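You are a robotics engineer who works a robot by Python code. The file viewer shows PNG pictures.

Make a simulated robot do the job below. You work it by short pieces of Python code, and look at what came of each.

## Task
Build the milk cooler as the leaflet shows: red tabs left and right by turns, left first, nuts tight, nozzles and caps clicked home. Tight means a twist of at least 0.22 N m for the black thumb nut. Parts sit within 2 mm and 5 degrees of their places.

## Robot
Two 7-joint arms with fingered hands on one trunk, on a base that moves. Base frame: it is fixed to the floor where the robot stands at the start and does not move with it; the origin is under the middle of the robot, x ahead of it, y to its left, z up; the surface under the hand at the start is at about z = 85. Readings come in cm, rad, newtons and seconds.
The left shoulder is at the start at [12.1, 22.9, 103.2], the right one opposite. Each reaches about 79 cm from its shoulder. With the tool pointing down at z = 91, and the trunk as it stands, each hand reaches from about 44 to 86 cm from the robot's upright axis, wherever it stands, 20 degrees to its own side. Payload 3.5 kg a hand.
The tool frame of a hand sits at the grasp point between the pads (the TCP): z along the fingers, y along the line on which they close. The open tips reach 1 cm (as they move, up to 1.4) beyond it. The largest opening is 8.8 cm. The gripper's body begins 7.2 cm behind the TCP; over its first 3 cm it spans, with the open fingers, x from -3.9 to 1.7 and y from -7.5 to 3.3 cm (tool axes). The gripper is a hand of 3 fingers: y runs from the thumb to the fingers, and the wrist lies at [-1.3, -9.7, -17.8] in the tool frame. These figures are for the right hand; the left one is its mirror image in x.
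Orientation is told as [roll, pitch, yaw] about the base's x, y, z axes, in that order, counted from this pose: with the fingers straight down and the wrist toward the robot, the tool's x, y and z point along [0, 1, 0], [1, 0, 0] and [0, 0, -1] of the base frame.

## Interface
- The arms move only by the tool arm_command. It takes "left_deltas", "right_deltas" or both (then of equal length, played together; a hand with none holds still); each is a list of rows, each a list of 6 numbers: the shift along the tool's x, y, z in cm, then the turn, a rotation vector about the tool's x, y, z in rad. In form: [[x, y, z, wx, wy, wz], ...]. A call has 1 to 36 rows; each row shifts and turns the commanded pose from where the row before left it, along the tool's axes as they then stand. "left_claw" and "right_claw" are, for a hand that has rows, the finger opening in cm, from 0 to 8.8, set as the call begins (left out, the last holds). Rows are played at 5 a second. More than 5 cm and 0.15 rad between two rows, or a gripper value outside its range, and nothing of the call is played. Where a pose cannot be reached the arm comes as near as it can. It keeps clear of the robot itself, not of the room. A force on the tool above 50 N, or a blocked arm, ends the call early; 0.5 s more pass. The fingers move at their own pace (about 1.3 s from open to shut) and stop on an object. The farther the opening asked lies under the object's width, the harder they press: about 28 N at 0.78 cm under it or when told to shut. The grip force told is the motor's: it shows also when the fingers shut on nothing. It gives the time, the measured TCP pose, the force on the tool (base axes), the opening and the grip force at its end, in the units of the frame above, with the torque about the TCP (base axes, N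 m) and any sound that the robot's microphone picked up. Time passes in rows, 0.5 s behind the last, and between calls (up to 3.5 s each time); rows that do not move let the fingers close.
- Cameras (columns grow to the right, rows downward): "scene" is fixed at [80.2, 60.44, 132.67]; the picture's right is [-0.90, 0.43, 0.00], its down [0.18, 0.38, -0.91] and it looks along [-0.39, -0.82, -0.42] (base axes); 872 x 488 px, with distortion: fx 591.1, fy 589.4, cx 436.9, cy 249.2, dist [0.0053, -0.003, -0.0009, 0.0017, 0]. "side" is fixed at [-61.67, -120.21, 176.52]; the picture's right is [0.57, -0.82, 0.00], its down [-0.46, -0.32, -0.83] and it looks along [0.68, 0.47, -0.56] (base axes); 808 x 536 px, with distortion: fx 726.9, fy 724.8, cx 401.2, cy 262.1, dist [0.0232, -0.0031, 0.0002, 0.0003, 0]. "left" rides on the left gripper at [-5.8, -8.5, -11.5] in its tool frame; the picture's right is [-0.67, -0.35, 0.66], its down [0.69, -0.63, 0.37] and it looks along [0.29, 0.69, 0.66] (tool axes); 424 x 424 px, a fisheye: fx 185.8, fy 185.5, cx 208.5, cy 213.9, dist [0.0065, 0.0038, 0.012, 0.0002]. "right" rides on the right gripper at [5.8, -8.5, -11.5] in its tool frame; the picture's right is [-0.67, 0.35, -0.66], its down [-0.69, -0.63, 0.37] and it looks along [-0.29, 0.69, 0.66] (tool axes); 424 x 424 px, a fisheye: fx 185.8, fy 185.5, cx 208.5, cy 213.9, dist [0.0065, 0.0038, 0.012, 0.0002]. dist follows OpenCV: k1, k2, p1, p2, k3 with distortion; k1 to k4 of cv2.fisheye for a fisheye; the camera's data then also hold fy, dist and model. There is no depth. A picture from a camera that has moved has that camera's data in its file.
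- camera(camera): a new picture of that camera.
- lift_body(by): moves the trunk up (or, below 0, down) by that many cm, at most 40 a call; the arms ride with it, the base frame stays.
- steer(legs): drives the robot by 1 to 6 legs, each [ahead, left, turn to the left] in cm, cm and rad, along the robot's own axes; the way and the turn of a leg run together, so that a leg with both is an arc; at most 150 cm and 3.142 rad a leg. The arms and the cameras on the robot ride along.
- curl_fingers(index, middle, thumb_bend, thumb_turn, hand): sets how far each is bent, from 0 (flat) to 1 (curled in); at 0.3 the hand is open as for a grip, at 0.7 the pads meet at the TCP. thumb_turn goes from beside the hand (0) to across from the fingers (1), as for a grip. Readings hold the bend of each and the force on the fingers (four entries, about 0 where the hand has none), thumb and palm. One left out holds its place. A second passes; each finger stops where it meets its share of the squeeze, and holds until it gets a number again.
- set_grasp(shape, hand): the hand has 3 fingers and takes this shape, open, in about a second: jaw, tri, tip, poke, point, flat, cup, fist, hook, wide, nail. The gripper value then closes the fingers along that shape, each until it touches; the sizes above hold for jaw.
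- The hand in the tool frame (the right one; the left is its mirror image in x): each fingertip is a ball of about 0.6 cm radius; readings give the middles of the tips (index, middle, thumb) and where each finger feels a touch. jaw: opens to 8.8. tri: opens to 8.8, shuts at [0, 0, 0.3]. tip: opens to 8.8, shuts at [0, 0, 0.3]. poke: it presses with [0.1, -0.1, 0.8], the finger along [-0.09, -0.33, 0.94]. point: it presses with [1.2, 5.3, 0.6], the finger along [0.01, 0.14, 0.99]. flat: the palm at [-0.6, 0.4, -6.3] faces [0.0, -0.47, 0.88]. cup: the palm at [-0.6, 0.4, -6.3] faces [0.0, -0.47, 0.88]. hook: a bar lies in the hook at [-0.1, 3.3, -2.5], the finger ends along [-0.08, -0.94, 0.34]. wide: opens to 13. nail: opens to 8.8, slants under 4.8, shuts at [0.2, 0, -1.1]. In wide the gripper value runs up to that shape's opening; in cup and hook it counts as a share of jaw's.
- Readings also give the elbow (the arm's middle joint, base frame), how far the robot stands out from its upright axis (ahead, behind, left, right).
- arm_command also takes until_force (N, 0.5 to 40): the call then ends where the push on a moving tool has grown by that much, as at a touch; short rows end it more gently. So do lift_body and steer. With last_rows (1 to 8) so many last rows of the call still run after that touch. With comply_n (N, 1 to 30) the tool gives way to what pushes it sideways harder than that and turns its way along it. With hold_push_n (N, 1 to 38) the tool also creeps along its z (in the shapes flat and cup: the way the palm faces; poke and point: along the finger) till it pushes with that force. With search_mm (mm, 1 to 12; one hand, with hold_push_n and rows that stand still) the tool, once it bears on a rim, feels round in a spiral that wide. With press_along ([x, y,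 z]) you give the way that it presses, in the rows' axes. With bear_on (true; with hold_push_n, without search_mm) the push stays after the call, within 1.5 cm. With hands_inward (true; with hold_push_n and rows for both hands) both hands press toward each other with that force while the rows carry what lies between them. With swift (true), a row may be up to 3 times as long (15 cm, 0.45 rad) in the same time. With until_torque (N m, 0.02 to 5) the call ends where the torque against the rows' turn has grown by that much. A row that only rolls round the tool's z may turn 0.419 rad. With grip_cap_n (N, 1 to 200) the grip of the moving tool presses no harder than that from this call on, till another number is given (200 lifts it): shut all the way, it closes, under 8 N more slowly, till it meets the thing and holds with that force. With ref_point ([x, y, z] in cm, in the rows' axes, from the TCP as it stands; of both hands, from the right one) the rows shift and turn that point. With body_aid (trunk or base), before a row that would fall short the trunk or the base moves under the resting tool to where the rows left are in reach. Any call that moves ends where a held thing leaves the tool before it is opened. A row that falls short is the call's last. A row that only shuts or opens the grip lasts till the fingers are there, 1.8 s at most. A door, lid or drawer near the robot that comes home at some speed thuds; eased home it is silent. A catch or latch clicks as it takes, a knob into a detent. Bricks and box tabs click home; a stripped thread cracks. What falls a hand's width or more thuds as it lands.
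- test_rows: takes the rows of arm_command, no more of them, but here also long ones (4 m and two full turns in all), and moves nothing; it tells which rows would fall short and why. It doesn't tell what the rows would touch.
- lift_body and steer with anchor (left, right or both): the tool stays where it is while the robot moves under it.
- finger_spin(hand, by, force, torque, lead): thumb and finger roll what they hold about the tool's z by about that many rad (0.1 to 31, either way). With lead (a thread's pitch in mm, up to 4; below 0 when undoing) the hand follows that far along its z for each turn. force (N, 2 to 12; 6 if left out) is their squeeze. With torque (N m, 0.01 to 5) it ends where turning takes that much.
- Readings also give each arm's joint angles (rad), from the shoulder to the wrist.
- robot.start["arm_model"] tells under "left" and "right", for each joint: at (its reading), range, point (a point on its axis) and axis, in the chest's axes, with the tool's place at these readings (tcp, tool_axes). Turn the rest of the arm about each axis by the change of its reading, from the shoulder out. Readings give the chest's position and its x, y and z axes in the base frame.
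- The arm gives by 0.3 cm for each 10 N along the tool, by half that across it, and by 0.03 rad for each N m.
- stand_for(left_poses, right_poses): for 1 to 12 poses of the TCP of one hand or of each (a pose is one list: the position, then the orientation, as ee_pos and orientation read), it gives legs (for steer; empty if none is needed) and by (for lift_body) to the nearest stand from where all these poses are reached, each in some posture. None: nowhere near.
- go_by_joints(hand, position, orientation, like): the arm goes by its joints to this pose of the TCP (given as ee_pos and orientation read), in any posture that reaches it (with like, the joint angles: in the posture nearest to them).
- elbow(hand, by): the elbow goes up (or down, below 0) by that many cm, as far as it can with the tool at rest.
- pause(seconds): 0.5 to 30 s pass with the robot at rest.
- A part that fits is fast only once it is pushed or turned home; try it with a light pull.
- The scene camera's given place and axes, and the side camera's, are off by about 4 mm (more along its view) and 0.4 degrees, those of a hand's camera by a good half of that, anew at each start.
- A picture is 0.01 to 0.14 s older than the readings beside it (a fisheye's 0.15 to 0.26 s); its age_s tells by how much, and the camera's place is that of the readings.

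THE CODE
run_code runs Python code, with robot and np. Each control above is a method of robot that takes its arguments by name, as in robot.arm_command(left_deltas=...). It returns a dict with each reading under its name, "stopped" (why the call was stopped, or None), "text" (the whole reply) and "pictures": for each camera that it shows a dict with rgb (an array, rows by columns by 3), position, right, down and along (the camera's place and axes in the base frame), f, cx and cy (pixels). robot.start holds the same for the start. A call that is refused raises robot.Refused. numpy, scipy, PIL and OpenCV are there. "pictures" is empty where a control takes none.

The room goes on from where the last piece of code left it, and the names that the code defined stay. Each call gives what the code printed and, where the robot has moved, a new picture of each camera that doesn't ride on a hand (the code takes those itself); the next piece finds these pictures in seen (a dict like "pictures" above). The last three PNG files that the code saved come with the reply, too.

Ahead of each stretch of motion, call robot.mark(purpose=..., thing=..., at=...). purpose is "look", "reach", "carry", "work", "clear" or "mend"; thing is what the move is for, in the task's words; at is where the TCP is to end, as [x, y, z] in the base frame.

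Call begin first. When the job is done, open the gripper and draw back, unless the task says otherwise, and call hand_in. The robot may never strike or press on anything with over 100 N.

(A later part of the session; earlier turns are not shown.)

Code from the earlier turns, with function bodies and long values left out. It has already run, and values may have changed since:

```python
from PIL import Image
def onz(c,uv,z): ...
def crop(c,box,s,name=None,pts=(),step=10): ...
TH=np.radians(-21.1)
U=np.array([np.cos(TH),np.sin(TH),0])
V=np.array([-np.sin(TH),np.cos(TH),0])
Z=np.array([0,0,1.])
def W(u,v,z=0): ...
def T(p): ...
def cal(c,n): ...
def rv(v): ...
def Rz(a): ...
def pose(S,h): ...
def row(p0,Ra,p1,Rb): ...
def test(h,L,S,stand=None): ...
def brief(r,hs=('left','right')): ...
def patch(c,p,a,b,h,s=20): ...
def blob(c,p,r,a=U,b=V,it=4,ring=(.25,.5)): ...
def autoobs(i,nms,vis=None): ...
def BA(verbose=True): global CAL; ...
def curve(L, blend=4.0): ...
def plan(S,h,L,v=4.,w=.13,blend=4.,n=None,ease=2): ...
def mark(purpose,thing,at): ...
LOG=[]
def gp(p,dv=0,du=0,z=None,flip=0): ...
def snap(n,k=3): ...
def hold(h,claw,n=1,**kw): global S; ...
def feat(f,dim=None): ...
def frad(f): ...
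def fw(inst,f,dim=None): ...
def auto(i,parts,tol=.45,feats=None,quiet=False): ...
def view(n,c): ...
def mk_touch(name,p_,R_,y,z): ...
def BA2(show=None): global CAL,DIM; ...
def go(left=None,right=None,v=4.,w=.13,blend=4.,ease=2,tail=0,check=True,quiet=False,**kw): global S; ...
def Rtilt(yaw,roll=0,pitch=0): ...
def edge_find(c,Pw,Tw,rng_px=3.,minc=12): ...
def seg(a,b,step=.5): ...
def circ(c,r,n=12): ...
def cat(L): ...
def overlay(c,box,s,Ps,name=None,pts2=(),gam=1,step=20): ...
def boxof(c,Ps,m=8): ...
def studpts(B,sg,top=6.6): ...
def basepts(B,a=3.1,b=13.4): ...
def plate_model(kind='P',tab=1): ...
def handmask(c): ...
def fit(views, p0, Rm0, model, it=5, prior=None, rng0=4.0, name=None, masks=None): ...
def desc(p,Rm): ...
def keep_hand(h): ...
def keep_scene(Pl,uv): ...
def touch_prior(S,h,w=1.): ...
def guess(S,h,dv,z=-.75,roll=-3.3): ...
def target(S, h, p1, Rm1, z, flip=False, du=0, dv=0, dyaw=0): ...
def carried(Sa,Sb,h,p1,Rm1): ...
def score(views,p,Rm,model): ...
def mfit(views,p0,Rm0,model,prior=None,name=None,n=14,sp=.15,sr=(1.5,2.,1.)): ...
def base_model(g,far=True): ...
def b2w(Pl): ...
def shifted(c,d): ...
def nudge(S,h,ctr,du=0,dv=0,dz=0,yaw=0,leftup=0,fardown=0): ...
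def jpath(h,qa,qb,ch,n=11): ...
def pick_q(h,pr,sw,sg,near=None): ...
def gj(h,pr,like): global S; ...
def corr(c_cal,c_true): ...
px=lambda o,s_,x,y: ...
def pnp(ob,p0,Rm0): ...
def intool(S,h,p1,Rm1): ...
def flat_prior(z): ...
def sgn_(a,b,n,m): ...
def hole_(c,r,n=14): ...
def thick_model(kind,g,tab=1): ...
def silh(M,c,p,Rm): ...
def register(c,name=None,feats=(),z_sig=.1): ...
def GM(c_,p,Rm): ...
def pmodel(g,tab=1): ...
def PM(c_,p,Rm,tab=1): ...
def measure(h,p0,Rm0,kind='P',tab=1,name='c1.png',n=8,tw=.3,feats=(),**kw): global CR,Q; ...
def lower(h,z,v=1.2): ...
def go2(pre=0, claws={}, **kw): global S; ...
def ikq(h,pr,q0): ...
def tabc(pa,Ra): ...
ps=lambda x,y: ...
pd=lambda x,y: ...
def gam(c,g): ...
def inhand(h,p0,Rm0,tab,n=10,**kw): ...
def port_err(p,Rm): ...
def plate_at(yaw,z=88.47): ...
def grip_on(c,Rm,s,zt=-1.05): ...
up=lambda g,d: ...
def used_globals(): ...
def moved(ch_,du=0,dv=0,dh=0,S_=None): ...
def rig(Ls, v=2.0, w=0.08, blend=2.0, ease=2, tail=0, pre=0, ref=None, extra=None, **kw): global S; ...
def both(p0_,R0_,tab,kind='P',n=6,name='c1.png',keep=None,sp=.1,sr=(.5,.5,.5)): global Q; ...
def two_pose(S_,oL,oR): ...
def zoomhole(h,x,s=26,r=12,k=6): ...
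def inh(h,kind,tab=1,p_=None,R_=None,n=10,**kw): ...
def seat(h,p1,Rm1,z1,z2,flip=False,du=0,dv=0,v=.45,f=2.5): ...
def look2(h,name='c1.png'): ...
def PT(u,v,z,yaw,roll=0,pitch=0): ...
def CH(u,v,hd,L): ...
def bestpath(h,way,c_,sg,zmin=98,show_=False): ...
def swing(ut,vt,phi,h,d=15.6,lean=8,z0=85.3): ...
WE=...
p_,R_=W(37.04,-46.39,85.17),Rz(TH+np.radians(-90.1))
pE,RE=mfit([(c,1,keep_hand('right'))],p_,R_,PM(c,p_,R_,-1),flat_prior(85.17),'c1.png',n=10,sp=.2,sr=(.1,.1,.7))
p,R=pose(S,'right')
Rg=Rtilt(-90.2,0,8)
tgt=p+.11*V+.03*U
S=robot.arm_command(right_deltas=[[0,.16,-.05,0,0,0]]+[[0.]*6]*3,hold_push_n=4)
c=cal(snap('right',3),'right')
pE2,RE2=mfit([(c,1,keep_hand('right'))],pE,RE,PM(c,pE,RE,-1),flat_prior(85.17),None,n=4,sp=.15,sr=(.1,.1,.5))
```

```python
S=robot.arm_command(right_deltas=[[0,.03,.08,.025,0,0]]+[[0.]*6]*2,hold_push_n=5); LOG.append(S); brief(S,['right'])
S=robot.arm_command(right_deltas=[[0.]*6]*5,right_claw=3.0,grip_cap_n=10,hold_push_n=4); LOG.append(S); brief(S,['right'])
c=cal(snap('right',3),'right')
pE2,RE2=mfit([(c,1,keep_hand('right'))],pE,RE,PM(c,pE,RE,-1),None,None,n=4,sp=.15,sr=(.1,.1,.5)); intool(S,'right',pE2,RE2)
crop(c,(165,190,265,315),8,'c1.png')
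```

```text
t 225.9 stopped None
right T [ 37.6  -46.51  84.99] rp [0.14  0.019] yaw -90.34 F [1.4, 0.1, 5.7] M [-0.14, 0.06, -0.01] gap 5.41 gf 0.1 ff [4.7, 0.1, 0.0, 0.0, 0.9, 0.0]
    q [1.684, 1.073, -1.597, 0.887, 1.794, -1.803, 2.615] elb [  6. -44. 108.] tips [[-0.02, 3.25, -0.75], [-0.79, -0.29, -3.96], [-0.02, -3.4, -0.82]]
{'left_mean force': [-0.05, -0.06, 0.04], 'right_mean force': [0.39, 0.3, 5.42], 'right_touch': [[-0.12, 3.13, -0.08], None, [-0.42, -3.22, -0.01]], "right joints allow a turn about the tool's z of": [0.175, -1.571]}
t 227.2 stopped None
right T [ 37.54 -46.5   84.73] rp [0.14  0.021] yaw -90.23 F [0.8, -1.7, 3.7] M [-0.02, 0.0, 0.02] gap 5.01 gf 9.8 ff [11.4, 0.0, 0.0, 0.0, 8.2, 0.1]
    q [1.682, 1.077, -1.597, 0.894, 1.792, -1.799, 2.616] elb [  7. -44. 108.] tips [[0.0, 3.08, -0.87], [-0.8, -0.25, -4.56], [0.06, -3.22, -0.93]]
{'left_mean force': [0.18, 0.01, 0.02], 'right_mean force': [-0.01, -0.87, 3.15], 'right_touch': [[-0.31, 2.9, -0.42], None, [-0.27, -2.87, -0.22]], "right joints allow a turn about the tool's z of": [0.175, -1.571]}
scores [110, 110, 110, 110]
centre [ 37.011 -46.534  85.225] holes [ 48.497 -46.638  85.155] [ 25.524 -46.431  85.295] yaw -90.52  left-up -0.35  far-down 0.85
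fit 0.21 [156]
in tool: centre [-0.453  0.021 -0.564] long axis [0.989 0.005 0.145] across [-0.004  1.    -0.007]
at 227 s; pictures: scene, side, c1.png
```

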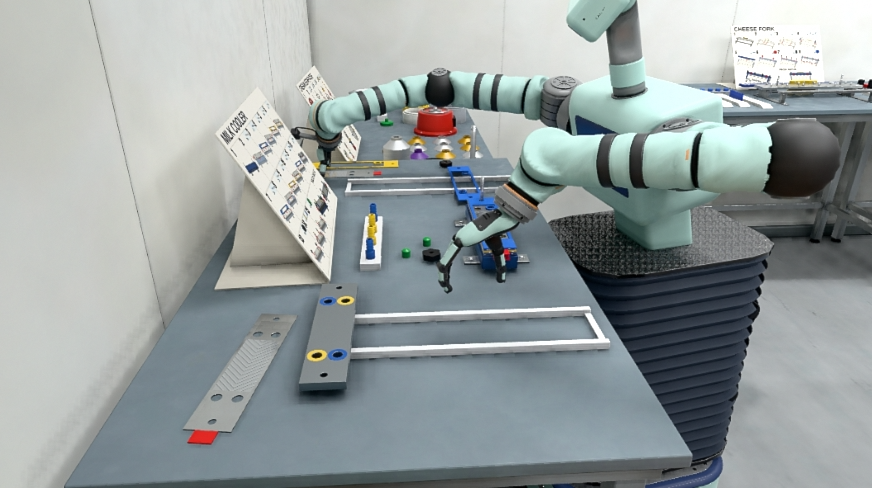

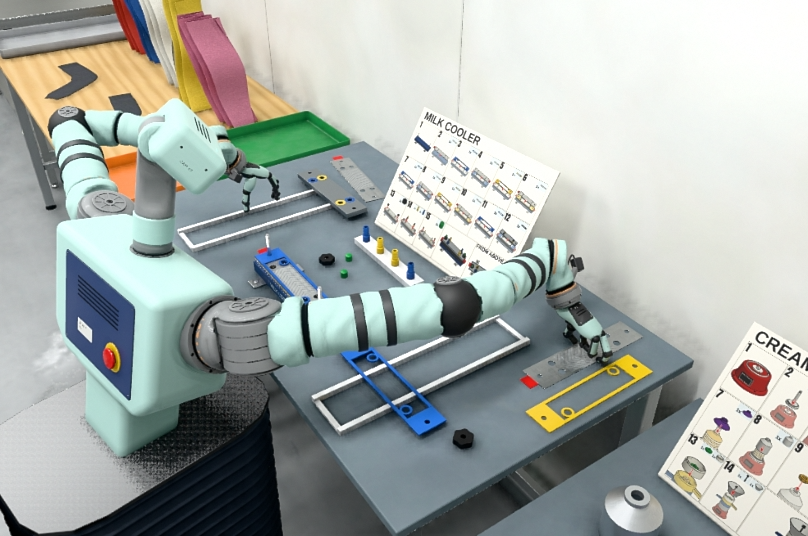

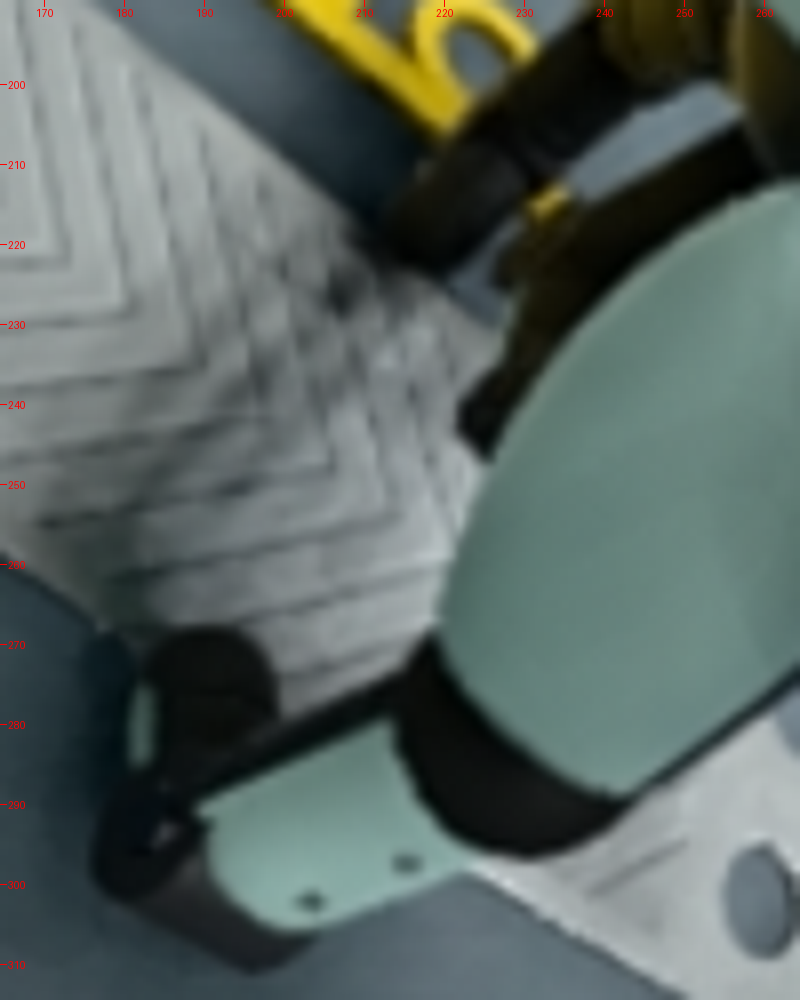

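```python
p,R=pose(S,'right'); pEg=(p.copy(),R.copy())
mark('carry','fourth plate (tab right)',W(15,-33.2,86.2))
go(right=[(p+1.2*Z-.05*U,R),(p+3.1*Z-.35*U,R)],v=.6,blend=.5,ease=1,tail=2)
c=cal(snap('right',3),'right'); pp,RR=pose(S,'right')
p_=pp+RR@np.array([-.45,0,-.3]); R_=RE@rv([np.radians(11),0,0])
pE3,RE3=mfit([(c,1,keep_hand('right'))],p_,R_,PM(c,p_,R_,-1),None,'c1.png',n=16,sp=.15,sr=(4,1.5,1)); intool(S,'right',pE3,RE3)
```

```text
rows 7
t 229.1 stopped None
right T [ 37.29 -46.63  87.84] rp [0.14  0.023] yaw -90.28 F [0.0, -0.1, -2.3] M [-0.03, -0.01, 0.02] gap 5.01 gf 9.6 ff [9.3, 0.0, 0.0, 0.0, 9.0, 0.0]
    q [1.731, 1.117, -1.585, 0.939, 1.827, -1.874, 2.637] elb [  6. -45. 109.] tips [[0.0, 3.08, -0.87], [-0.83, -0.18, -4.92], [0.06, -3.22, -0.93]]
{'left_mean force': [-0.15, 0.13, 0.37], 'right_mean force': [-0.46, 0.04, -2.32], 'right_touch': [[-0.27, 2.91, -0.36], None, [-0.3, -2.88, -0.23]], "right joints allow a turn about the tool's z of": [0.349, -2.618]}
scores [103, 103, 103, 103, 103, 103, 103, 103, 103, 103, 103, 103, 75, 75, 73, 17]
centre [ 36.645 -46.475  88.065] holes [ 47.97  -46.522  89.985] [ 25.32  -46.429  86.145] yaw -90.23  left-up 9.62  far-down 0.43
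fit 0.21 [131]
in tool: centre [-0.607 -0.16  -0.309] long axis [ 1.    -0.005 -0.028] across [ 0.004  1.    -0.015]
at 229 s; pictures: scene, side, c1.png
```

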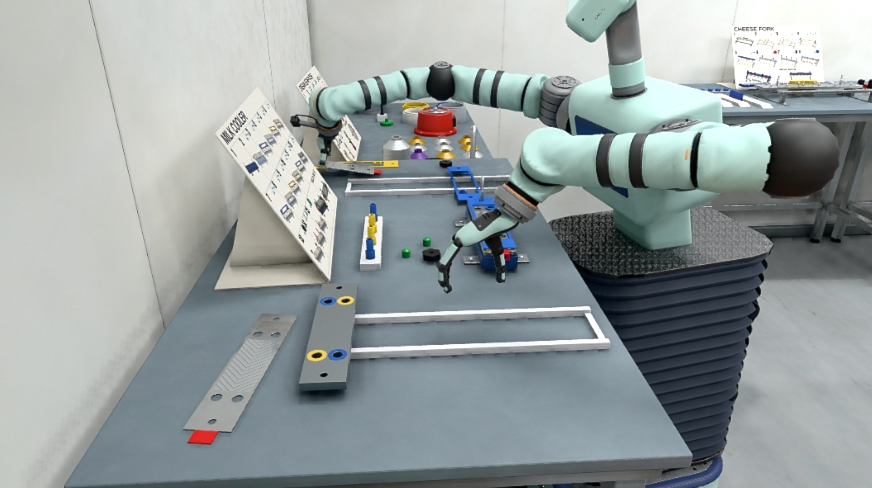

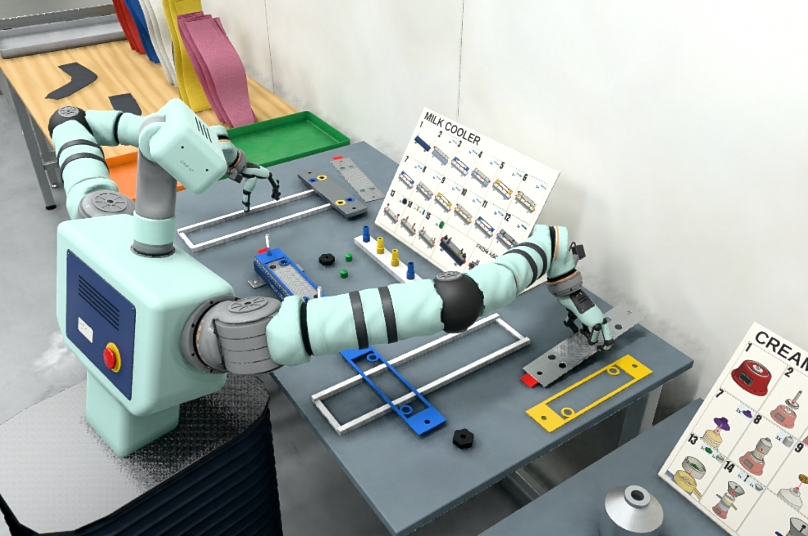

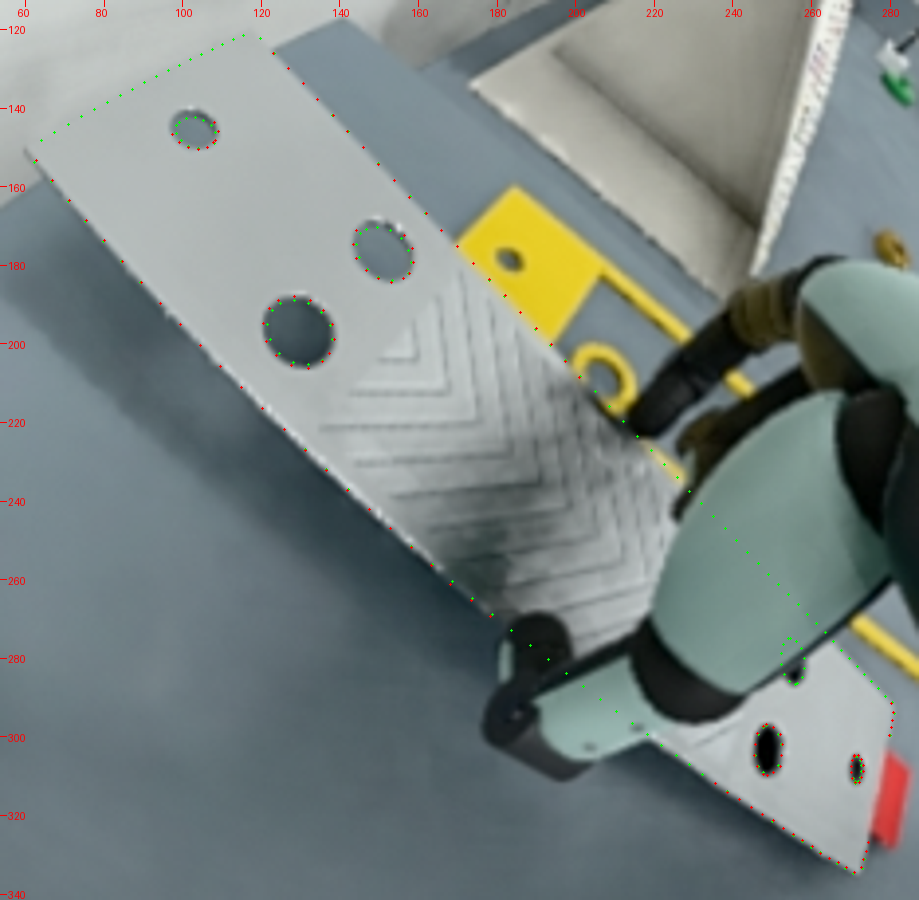

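```python
p,R=pose(S,'right')
def sw2(ut,vt,phi,z,hd=15.55): ph=np.radians(phi); return W(ut+hd*np.cos(ph),vt+hd*np.sin(ph),z),Rz(ph)@R
WE=[sw2(20,-46.55,7,87.9),sw2(17.5,-46.6,24,87.9),sw2(15.2,-47,42,87.9),sw2(15,-47.8,65,87.9),sw2(15,-48.55,90.1,87.9)]
go(right=WE,v=2.,w=.09,blend=3,ease=3,tail=1)
c=cal(snap('right',3),'right'); pp,RR=pose(S,'right')
p_=pp+RR@np.array([-.55,0,-.3]); R_=Rz(np.radians(90.1))@RE3
pE4,RE4=mfit([(c,1,keep_hand('right'))],p_,R_,PM(c,p_,R_,-1),None,'c1.png',n=12,sp=.15,sr=(2,1.5,1.5)); intool(S,'right',pE4,RE4)
```

```text
rows 21
t 230.7 stopped stopped in row 6 (right hand): the held thing left the tool; the commanded pose is now the measured one
right T [ 33.93 -42.61  87.9 ] rp [0.139 0.019] yaw -75.84 F [0.8, -1.0, 0.4] M [-0.02, 0.02, 0.01] gap 2.96 gf 9.9 ff [0.0, 0.1, 0.0, 0.0, 0.0, 0.0]
    q [1.735, 1.286, -1.569, 1.377, 1.749, -1.834, 2.66] elb [  3. -49. 111.] tips [[0.17, 1.92, -1.2], [-0.78, -0.31, -3.99], [0.13, -2.08, -1.23]]
{"right joints allow a turn about the tool's z of": [0.873, -1.396], 'stopped in row 6 (right hand)': 'the held thing left the tool; the commanded pose is now the measured one'}
Traceback (most recent call last):
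  File "code142", line 5, in <module>
    go(right=WE,v=2.,w=.09,blend=3,ease=3,tail=1)
    ~~^^^^^^^^^^^^^^^^^^^^^^^^^^^^^^^^^^^^^^^^^^^
  File "code23", line 43, in go
    if S['stopped'] and 'until_force' not in kw and 'until_torque' not in kw: raise RuntimeError(S['stopped'])
                                                                              ^^^^^^^^^^^^^^^^^^^^^^^^^^^^^^^^
RuntimeError: stopped in row 6 (right hand): the held thing left the tool; the commanded pose is now the measured one
at 231 s; pictures: scene, side
```

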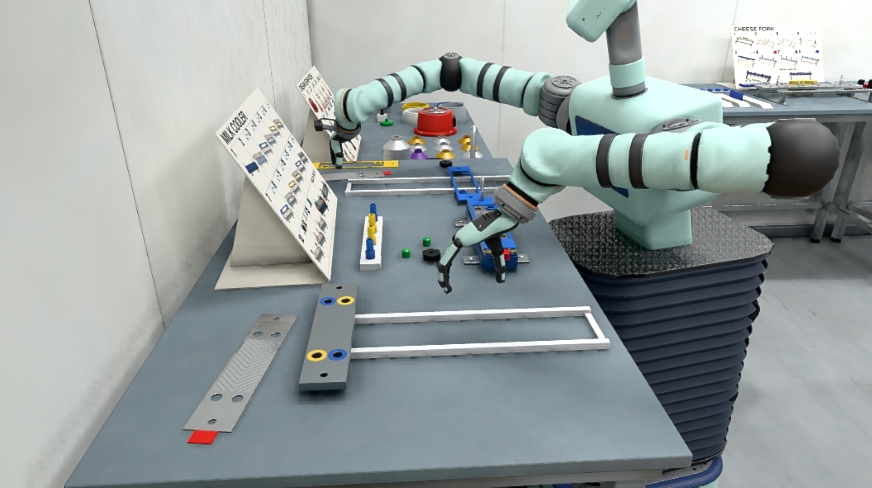

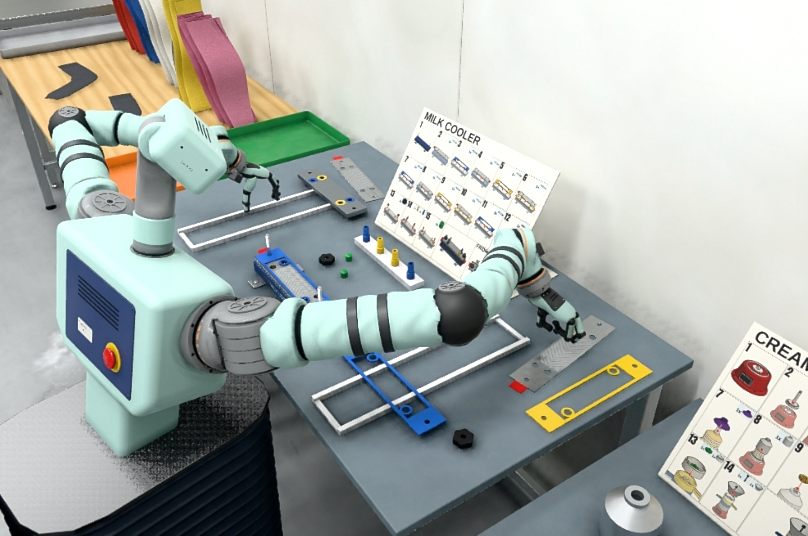

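```python
c=cal(snap('right',3),'right'); p_,R_=W(33.5,-42.9,85.17),Rz(TH+np.radians(-77))
pE,RE=mfit([(c,1,keep_hand('right'))],p_,R_,PM(c,p_,R_,-1),flat_prior(85.17),'c1.png',n=30,sp=.4,sr=(.1,.1,2.5)); intool(S,'right',pE,RE)
print(S['text'][-400:])
```

```text
scores [64, 64, 44, 41, 41, 38, 37, 36, 35, 33, 33, 32, 31, 30, 30, 29, 27, 23, 23, 23, 23, 22, 20, 20, 20, 19, 19, 18, 17, 16]
centre [ 32.988 -43.774  85.613] holes [ 44.326 -41.934  85.612] [ 21.649 -45.614  85.614] yaw -80.78  left-up -0.00  far-down 4.42
fit 0.07 [71]
in tool: centre [-1.506  0.94   2.081] long axis [0.987 0.086 0.137] across [-0.093  0.995  0.046]
n about the tool's z of: [0.873, -1.396]
trunk travel left (down, up): [-13.9, 31.5]
robot x, y, heading: [-12.53, -29.06, -0.171]
stands out: [68.6, 26.1, 58.8, 52.1]
chest position: [-7.2, -30.06, 105.59]
chest axes: [[0.95, -0.1681, -0.263], [0.1742, 0.9847, 0.0001], [0.259, -0.0459, 0.9648]]
stopped in row 6 (right hand): the held thing left the tool; the commanded pose is now the measured one
at 231 s; pictures: c1.png
```

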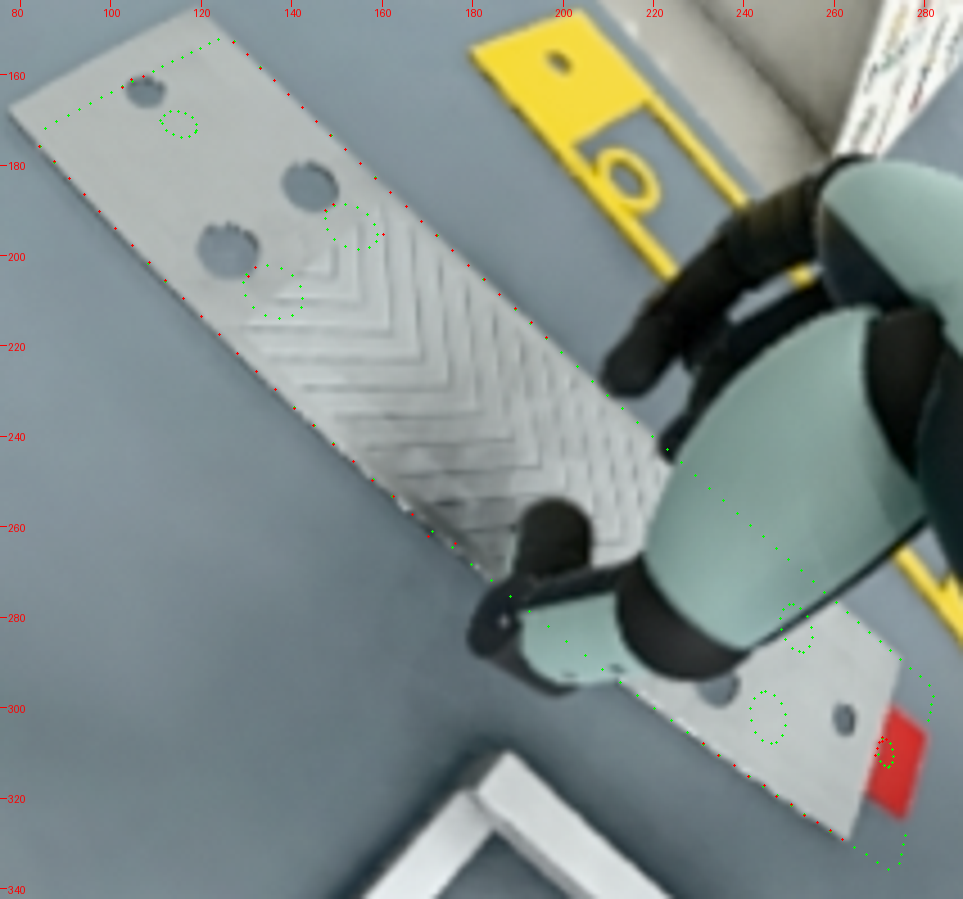

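```python
def from_holes(c,uvL,uvR,z):
    a,b=onz(c,uvL,z),onz(c,uvR,z); y=(a-b)/np.linalg.norm(a-b); print('hole span',np.linalg.norm(a-b).round(2)); return (a+b)/2,np.c_[np.cross(y,Z),y,Z]
p_,R_=from_holes(c,(107.5,163.5),(262,302.5),85.17)
pE,RE=mfit([(c,1,keep_hand('right'))],p_,R_,PM(c,p_,R_,-1),flat_prior(85.17),'c1.png',n=8,sp=.15,sr=(.1,.1,.5)); intool(S,'right',pE,RE)
```

```text
hole span 22.95
scores [114, 114, 114, 114, 114, 114, 114, 114]
centre [ 34.408 -43.858  85.113] holes [ 45.747 -42.02   85.101] [ 23.069 -45.696  85.125] yaw -80.79  left-up -0.06  far-down 1.46
fit 0.21 [153]
in tool: centre [-0.231  1.378  2.756] long axis [0.987 0.086 0.137] across [-0.086  0.996 -0.005]
at 231 s; pictures: c1.png
```

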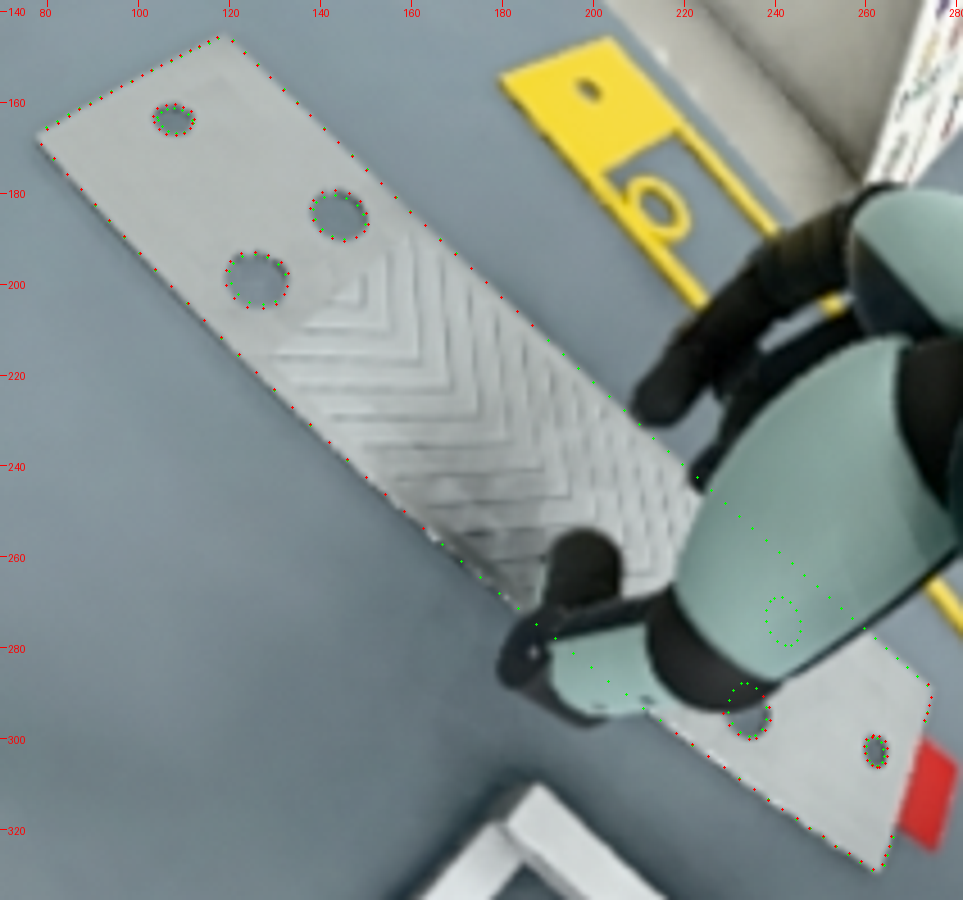

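```python
aE=RE[:,1].copy(); aE[2]=0; yawE=-80.8
Rg=Rtilt(yawE,1.0,7); tgt=pE+.55*aE; tgt[2]=0
mark('mend','fourth plate (tab right)',tgt+85*Z)
go(right=[(tgt+87*Z,Rg),(tgt+85.75*Z,Rg)],v=.8,w=.04,blend=.5,ease=1,tail=2,right_claw=5.45)
c=cal(snap('right',3),'right')
pE2,RE2=mfit([(c,1,keep_hand('right'))],pE,RE,PM(c,pE,RE,-1),flat_prior(85.17),None,n=4,sp=.15,sr=(.1,.1,.5)); intool(S,'right',pE2,RE2)
```

```text
rows 5
t 232.3 stopped None
right T [ 34.82 -43.92  85.8 ] rp [0.124 0.016] yaw -80.66 F [-0.1, -0.4, 0.2] M [-0.01, 0.03, 0.01] gap 5.48 gf 0.1 ff [0.1, 0.0, 0.0, 0.0, 0.0, 0.0]
    q [1.698, 1.218, -1.58, 1.241, 1.756, -1.826, 2.669] elb [  4. -48. 110.] tips [[0.03, 3.32, -0.59], [-0.78, -0.31, -3.99], [0.03, -3.32, -0.82]]
{'left_mean force': [0.23, 0.07, -0.27], 'right_mean force': [0.01, -0.08, 0.21], "right joints allow a turn about the tool's z of": [0.698, -1.571]}
scores [112, 112, 112, 112]
centre [ 34.375 -43.932  85.175] holes [ 45.71  -42.067  85.16 ] [ 23.041 -45.797  85.19 ] yaw -80.66  left-up -0.08  far-down 1.01
fit 0.2 [157]
in tool: centre [-0.51  -0.051  0.567] long axis [ 0.992 -0.     0.125] across [-0.     1.     0.002]
at 232 s; pictures: scene, side
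```

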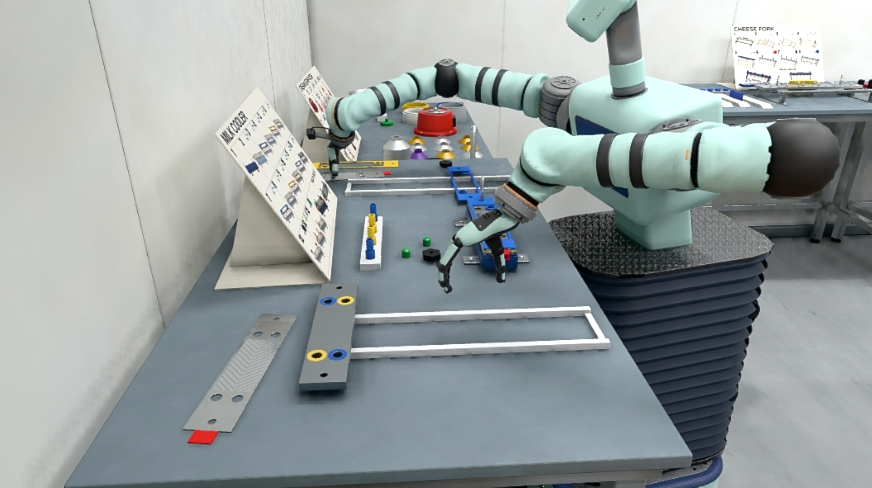

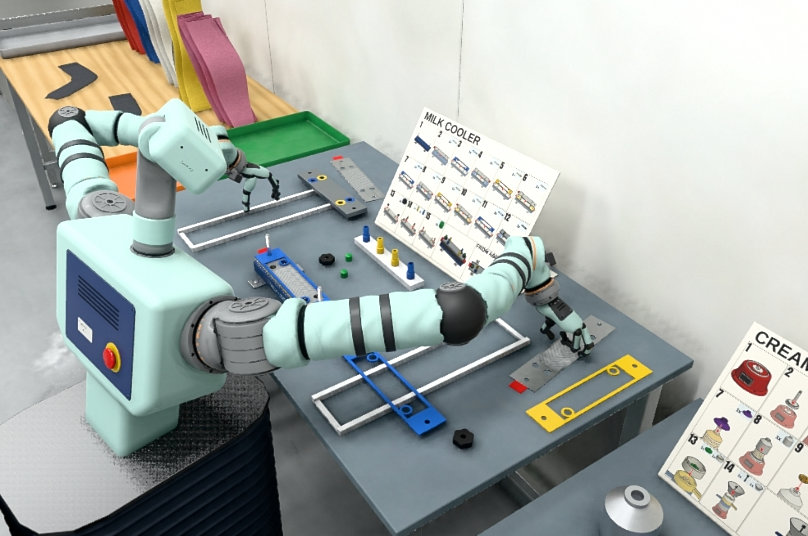

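```python
p,R=pose(S,'right')
S=robot.arm_command(right_deltas=[[float(x) for x in np.r_[R.T@(-.4*Z),0,0,0]]]*2+[[0.]*6]*3,hold_push_n=5); LOG.append(S); brief(S,['right'])
ok_=all(t is not None and abs(t[1])>3.0 for t in (S.get('right_touch') or [None]*3)[::2]); print(ok_)
p,R=pose(S,'right'); piv=W(10.2,-46.3,0)
def lean(R_,deg): return R_@rv([0,np.radians(deg),0])
p1=p-9.3*U
def about(phi,dz,ln): A=Rz(np.radians(phi)); q=piv+A@(p1-piv); return q+dz*Z-(dz*dz/31)*(A@aE),lean(A@R,ln)
WS=[about(2,1.3,-3),about(9,2.5,-8),about(26,2.6,-14),about(44,2.1,-14),about(46,1.3,-14)]
print([T(g[0]).round(1) for g in WS]); print(test('right',[(p1,R)]+WS,S)['text'])
```

```text
t 233.5 stopped None
right T [ 34.87 -43.68  85.02] rp [0.124 0.014] yaw -80.71 F [0.6, -0.1, 6.3] M [-0.02, 0.05, 0.01] gap 5.42 gf 0.1 ff [4.0, 0.0, 0.1, 0.1, 2.4, 0.0]
    q [1.682, 1.21, -1.58, 1.237, 1.742, -1.808, 2.67] elb [  4. -47. 109.] tips [[0.03, 3.32, -0.59], [-0.78, -0.31, -3.99], [0.03, -3.32, -0.82]]
{'left_mean force': [-0.23, -0.17, -0.02], 'right_mean force': [0.17, -0.48, 7.68], 'right_touch': [[0.01, 3.24, -0.25], None, [-0.32, -3.19, -0.02]], "right joints allow a turn about the tool's z of": [0.698, -1.396]}
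True
[array([ 25.4, -43.2,  86.3]), array([ 24.8, -41.4,  87.5]), array([ 22.7, -37.3,  87.6]), array([ 19.4, -33.9,  87.1]), array([ 19. , -33.5,  86.3])]
every row is in reach
right fingertips at the last pose, as now bent (base frame): [[33.4, -73.3, 86.7], [31.1, -70.6, 90.1], [29.6, -67.8, 86.9]]
at 234 s; pictures: scene, side
```

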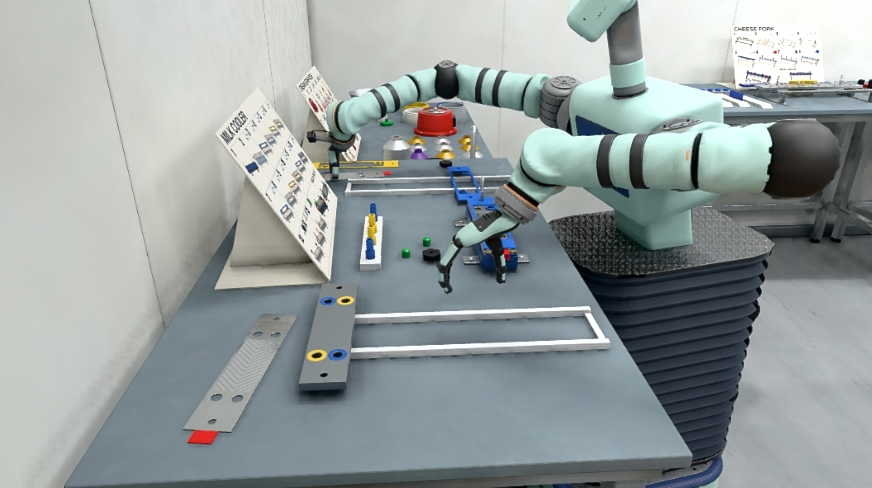

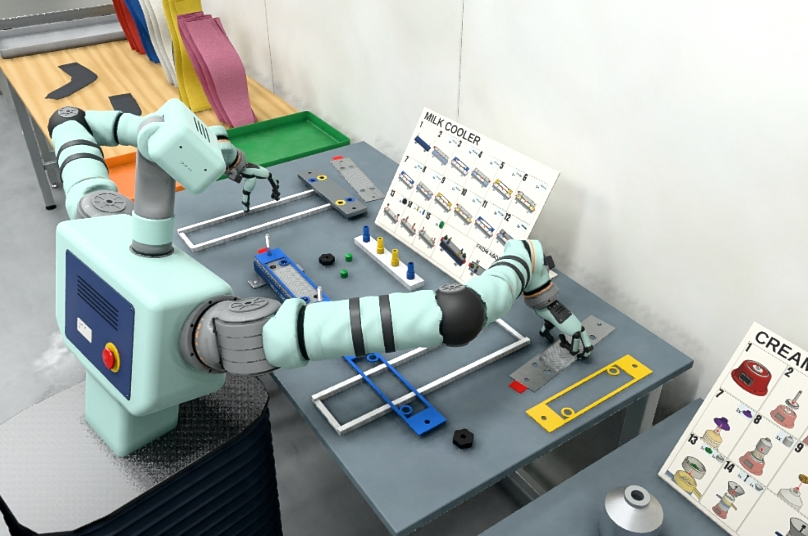

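```python
c=cal(snap('right',3),'right')
pE2,RE2=mfit([(c,1,keep_hand('right'))],pE,RE,PM(c,pE,RE,-1),flat_prior(85.17),None,n=4,sp=.15,sr=(.1,.1,.5)); intool(S,'right',pE2,RE2)
crop(c,(165,190,265,315),8,'c1.png')
```

```text
scores [109, 109, 109, 109]
centre [ 34.331 -44.082  85.259] holes [ 45.666 -42.218  85.246] [ 22.997 -45.946  85.272] yaw -80.66  left-up -0.07  far-down 0.91
fit 0.24 [157]
in tool: centre [-0.566  0.301 -0.316] long axis [ 0.992 -0.001  0.125] across [0.001 1.    0.002]
at 234 s; pictures: c1.png
```

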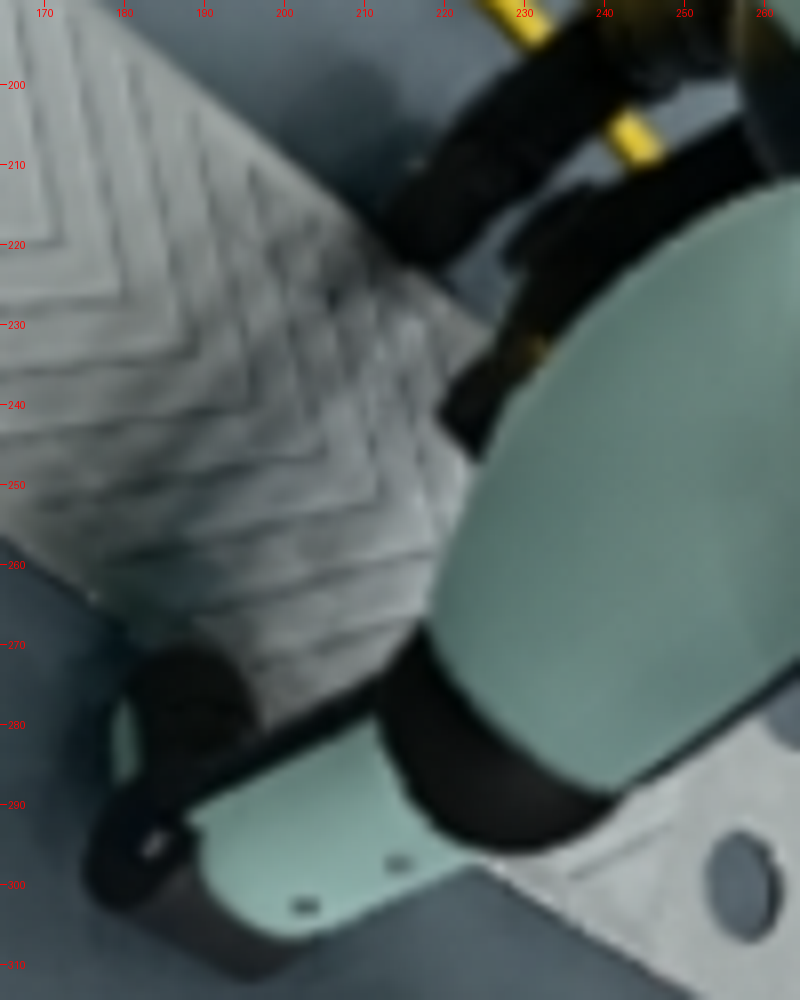

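```python
S=robot.arm_command(right_deltas=[[0,.08,-.3,0,0,0],[0,.24,0,0,0,0]]); LOG.append(S)
S=robot.arm_command(right_deltas=[[0,0,.25,0,0,0]]+[[0.]*6]*3,hold_push_n=5); LOG.append(S); brief(S,['right'])
c=cal(snap('right',3),'right')
pE2,RE2=mfit([(c,1,keep_hand('right'))],pE,RE,PM(c,pE,RE,-1),flat_prior(85.17),None,n=4,sp=.15,sr=(.1,.1,.5)); intool(S,'right',pE2,RE2)
```

```text
t 235.3 stopped None
right T [ 34.89 -44.    85.05] rp [0.125 0.011] yaw -80.71 F [-0.5, 0.7, 5.2] M [-0.08, 0.02, -0.06] gap 5.45 gf 0.0 ff [4.4, 0.1, 0.0, 0.0, 1.0, 0.0]
    q [1.681, 1.211, -1.576, 1.23, 1.737, -1.806, 2.662] elb [  4. -47. 109.] tips [[0.03, 3.32, -0.67], [-0.78, -0.31, -3.99], [0.03, -3.32, -0.82]]
{'left_mean force': [-0.16, -0.06, 0.23], 'right_mean force': [-0.18, 0.71, 5.69], 'right_touch': [[0.02, 3.16, -0.09], None, [-0.31, -3.24, 0.04]], "right joints allow a turn about the tool's z of": [0.698, -1.396]}
scores [111, 111, 111, 111]
centre [ 34.279 -43.95   85.224] holes [ 45.618 -42.116  85.158] [ 22.94  -45.784  85.29 ] yaw -80.81  left-up -0.33  far-down 0.72
fit 0.23 [156]
in tool: centre [-0.568 -0.15  -0.245] long axis [0.991 0.002 0.13 ] across [-0.002  1.     0.001]
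at 235 s; pictures: scene, side
```

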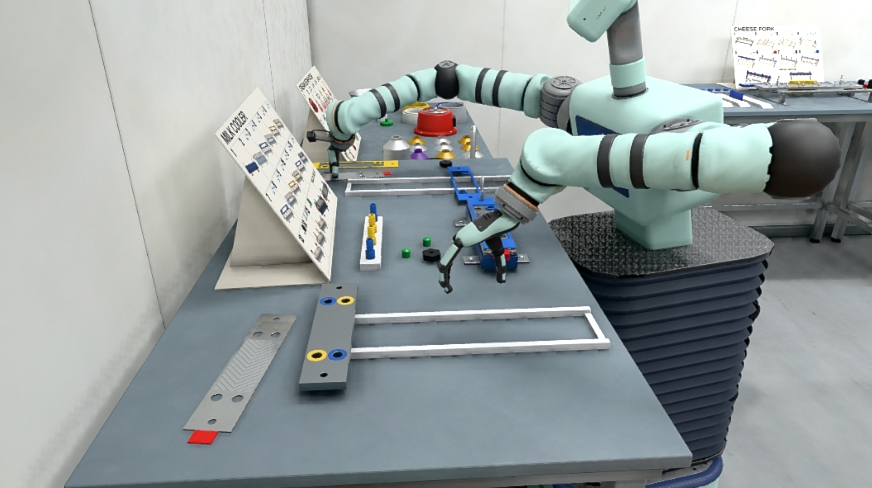

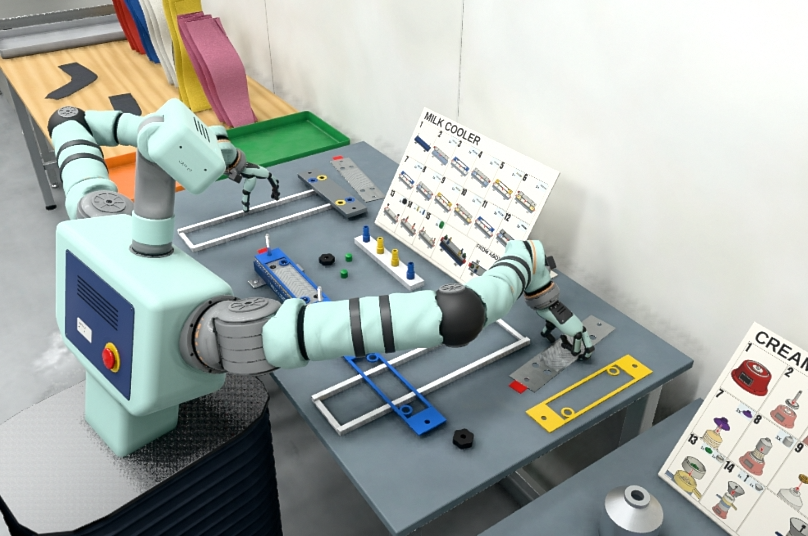

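```python
S=robot.arm_command(right_deltas=[[0.]*6]*5,right_claw=3.0,grip_cap_n=9,hold_push_n=5); LOG.append(S); brief(S,['right'])
if S['right_finger_gap']>4.6:
    p,R=pose(S,'right'); cp=R@np.array([-.3,0,-.3])
    def sw3(ut,vt,phi,h,ln):
        A=Rz(np.radians(phi-9.3)); Rn=lean(A@R,ln); hd=np.sqrt(15.35**2-h*h); ph=np.radians(phi)
        return W(ut+hd*np.cos(ph),vt+hd*np.sin(ph),(p+cp)[2]+h)-Rn@np.array([-.3,0,-.3]),Rn
    t0=T(p+cp)[:2]-15.35*np.array([np.cos(np.radians(9.3)),np.sin(np.radians(9.3))]); print(t0)
    K=[(t0[0],t0[1],9.3,.8,-1.5),(t0[0]-.3,t0[1],10.3,1.8,-4.5),(t0[0]-1.5,t0[1],14.5,2.6,-8),(16.2,-46.4,21,2.8,-11),(14.4,-46.35,28,2.8,-13),(12.8,-46.3,35,2.8,-14),(11.4,-46.25,42,2.7,-14),(10.5,-46.2,49,2.3,-14),(10.2,-46.2,53.5,1.7,-14),(10.1,-46.2,55,1.3,-14)]
    H=[(p,R)]+[sw3(*k) for k in K]; rows=[[float(x) for x in row(*H[i],*H[i+1])] for i in range(len(K))]
    print(np.round(rows,2)); tx=robot.test_rows(right_deltas=rows)['text']; print(tx)
    if 'every row' in tx:
        mark('carry','fourth plate (tab right)',H[-1][0])
        S=robot.arm_command(right_deltas=rows); LOG.append(S); brief(S,['right'])
        Q={'right':snap('right',3)}; Image.fromarray(Q['right']['rgb']).resize((1000,1000),Image.BICUBIC).save('c1.png')
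```

```text
t 236.5 stopped None
right T [ 34.75 -44.2   84.88] rp [0.126 0.013] yaw -80.71 F [-0.1, -2.0, 5.7] M [-0.01, 0.01, -0.03] gap 5.34 gf 9.5 ff [8.3, 0.0, 0.1, 0.0, 7.1, 0.1]
    q [1.679, 1.211, -1.574, 1.229, 1.738, -1.803, 2.656] elb [  4. -47. 109.] tips [[-0.02, 3.08, -0.78], [-0.84, -0.36, -4.5], [0.08, -3.08, -0.79]]
{'left_mean force': [-0.26, 0.15, 0.21], 'right_mean force': [0.3, -0.28, 3.95], 'right_touch': [[-0.21, 2.92, -0.31], None, [-0.11, -2.91, -0.12]], "right joints allow a turn about the tool's z of": [0.698, -1.396]}
[ 19.274 -46.741]
[[ 0.07 -0.01 -0.79  0.   -0.03 -0.  ]
 [-0.3  -0.33 -1.01  0.   -0.05 -0.02]
 [-1.32 -1.35 -0.83  0.   -0.06 -0.07]
 [-1.59 -2.47 -0.13 -0.   -0.05 -0.11]
 [-1.78 -2.56  0.16 -0.01 -0.04 -0.12]
 [-1.5  -2.67  0.19 -0.01 -0.02 -0.12]
 [-1.19 -2.72  0.28 -0.01 -0.   -0.12]
 [-0.63 -2.52  0.51 -0.01 -0.   -0.12]
 [-0.09 -1.44  0.63 -0.01 -0.   -0.08]
 [ 0.02 -0.48  0.41 -0.   -0.   -0.03]]
every row is in reach
right fingertips at the last pose, as now bent (base frame): [[33.6, -73.0, 86.7], [31.4, -70.5, 90.6], [30.2, -67.8, 86.8]]
t 237.8 stopped stopped in row 5 (right hand): the held thing left the tool; the commanded pose is now the measured one
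right T [ 32.75 -42.63  87.39] rp [-0.004  0.02 ] yaw -75.27 F [0.1, 0.0, -0.8] M [0.03, -0.02, -0.01] gap 3.15 gf 9.4 ff [0.1, 0.1, 0.0, 0.0, 0.0, 0.1]
    q [1.738, 1.234, -1.571, 1.295, 1.862, -1.96, 2.599] elb [  4. -48. 111.] tips [[0.11, 2.06, -1.1], [-0.82, -0.31, -4.09], [0.15, -2.34, -1.16]]
{"right joints allow a turn about the tool's z of": [0.698, -2.793], 'stopped in row 5 (right hand)': 'the held thing left the tool; the commanded pose is now the measured one'}
at 238 s; pictures: scene, side, c1.png
```

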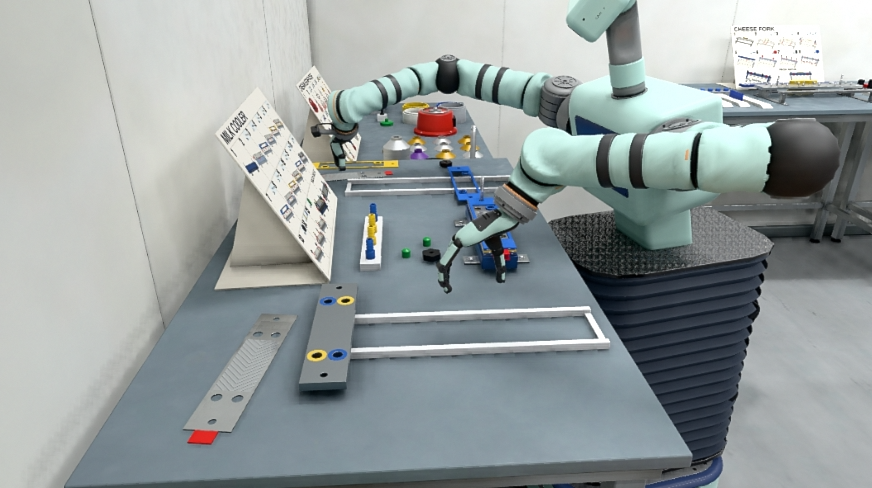

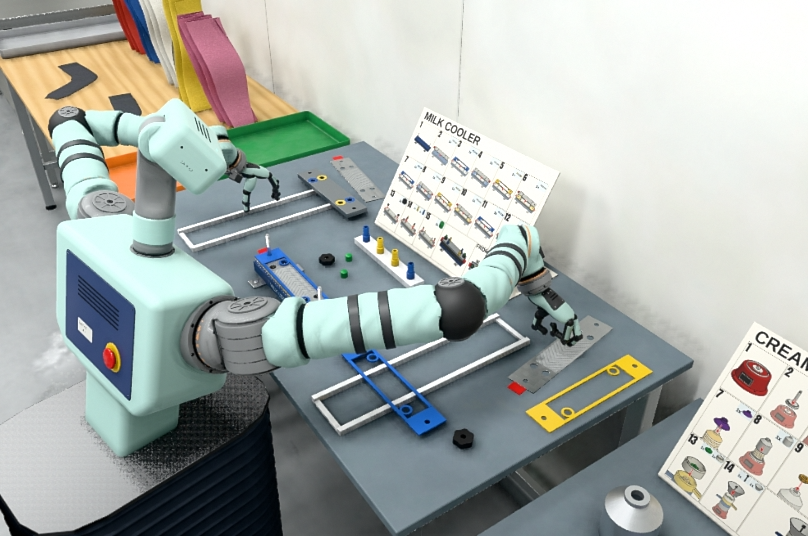

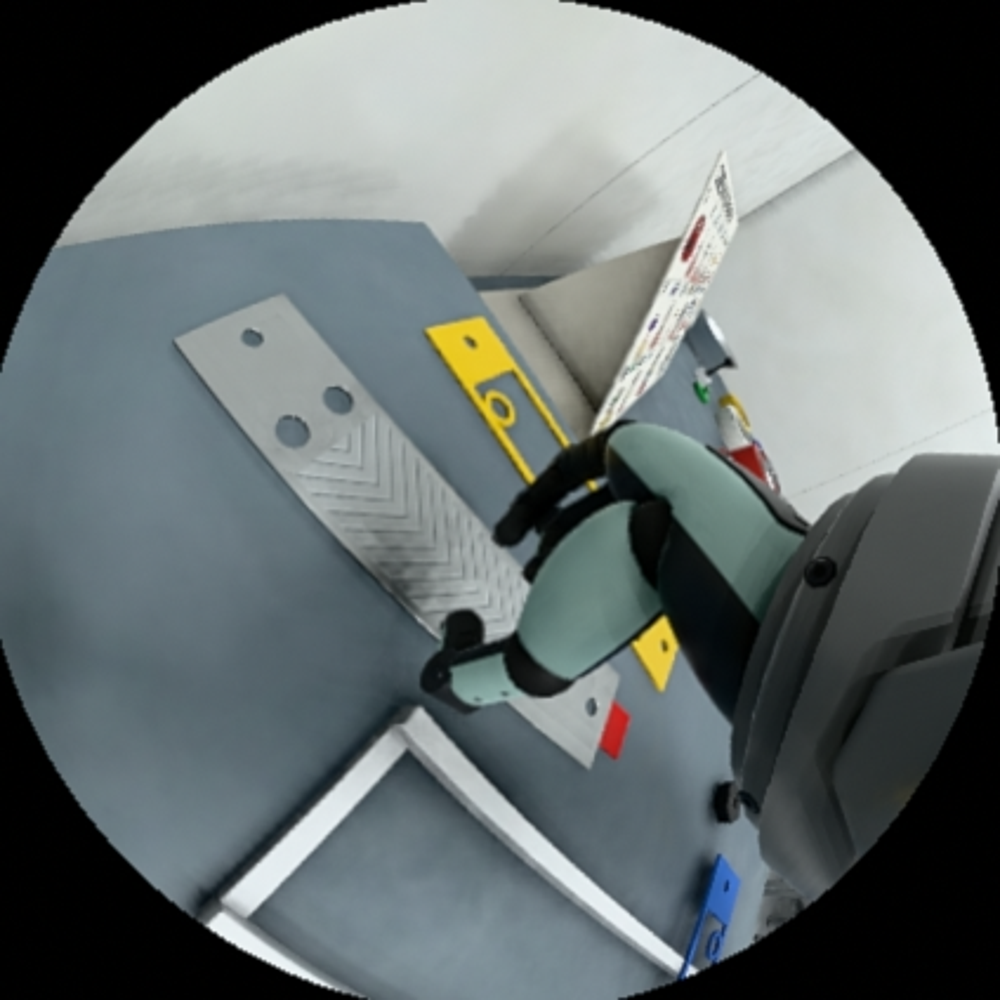

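```python
c=cal(Q['right'],'right')
p_,R_=from_holes(c,(252*.424-.3,337*.424-.3),(591*.424-.3,707*.424-.3),85.17)
pE,RE=mfit([(c,1,keep_hand('right'))],p_,R_,PM(c,p_,R_,-1),flat_prior(85.17),None,n=8,sp=.15,sr=(.1,.1,.5)); intool(S,'right',pE,RE)
c5=snap('right',8); crop(c5,(235,275,280,330),16,'c1.png',step=5)
crop(snap('side',8),(500,370,540,400),22,'c2.png',step=5)
```

```text
hole span 22.91
scores [108, 108, 108, 108, 108, 108, 108, 108]
centre [ 34.052 -43.98   85.06 ] holes [ 45.363 -41.982  85.066] [ 22.74  -45.979  85.055] yaw -79.98  left-up 0.03  far-down 1.17
fit 0.21 [145]
in tool: centre [0.923 1.685 2.293] long axis [ 0.997  0.082 -0.006] across [-0.082  0.997  0.001]
at 238 s; pictures: c1.png, c2.png
```

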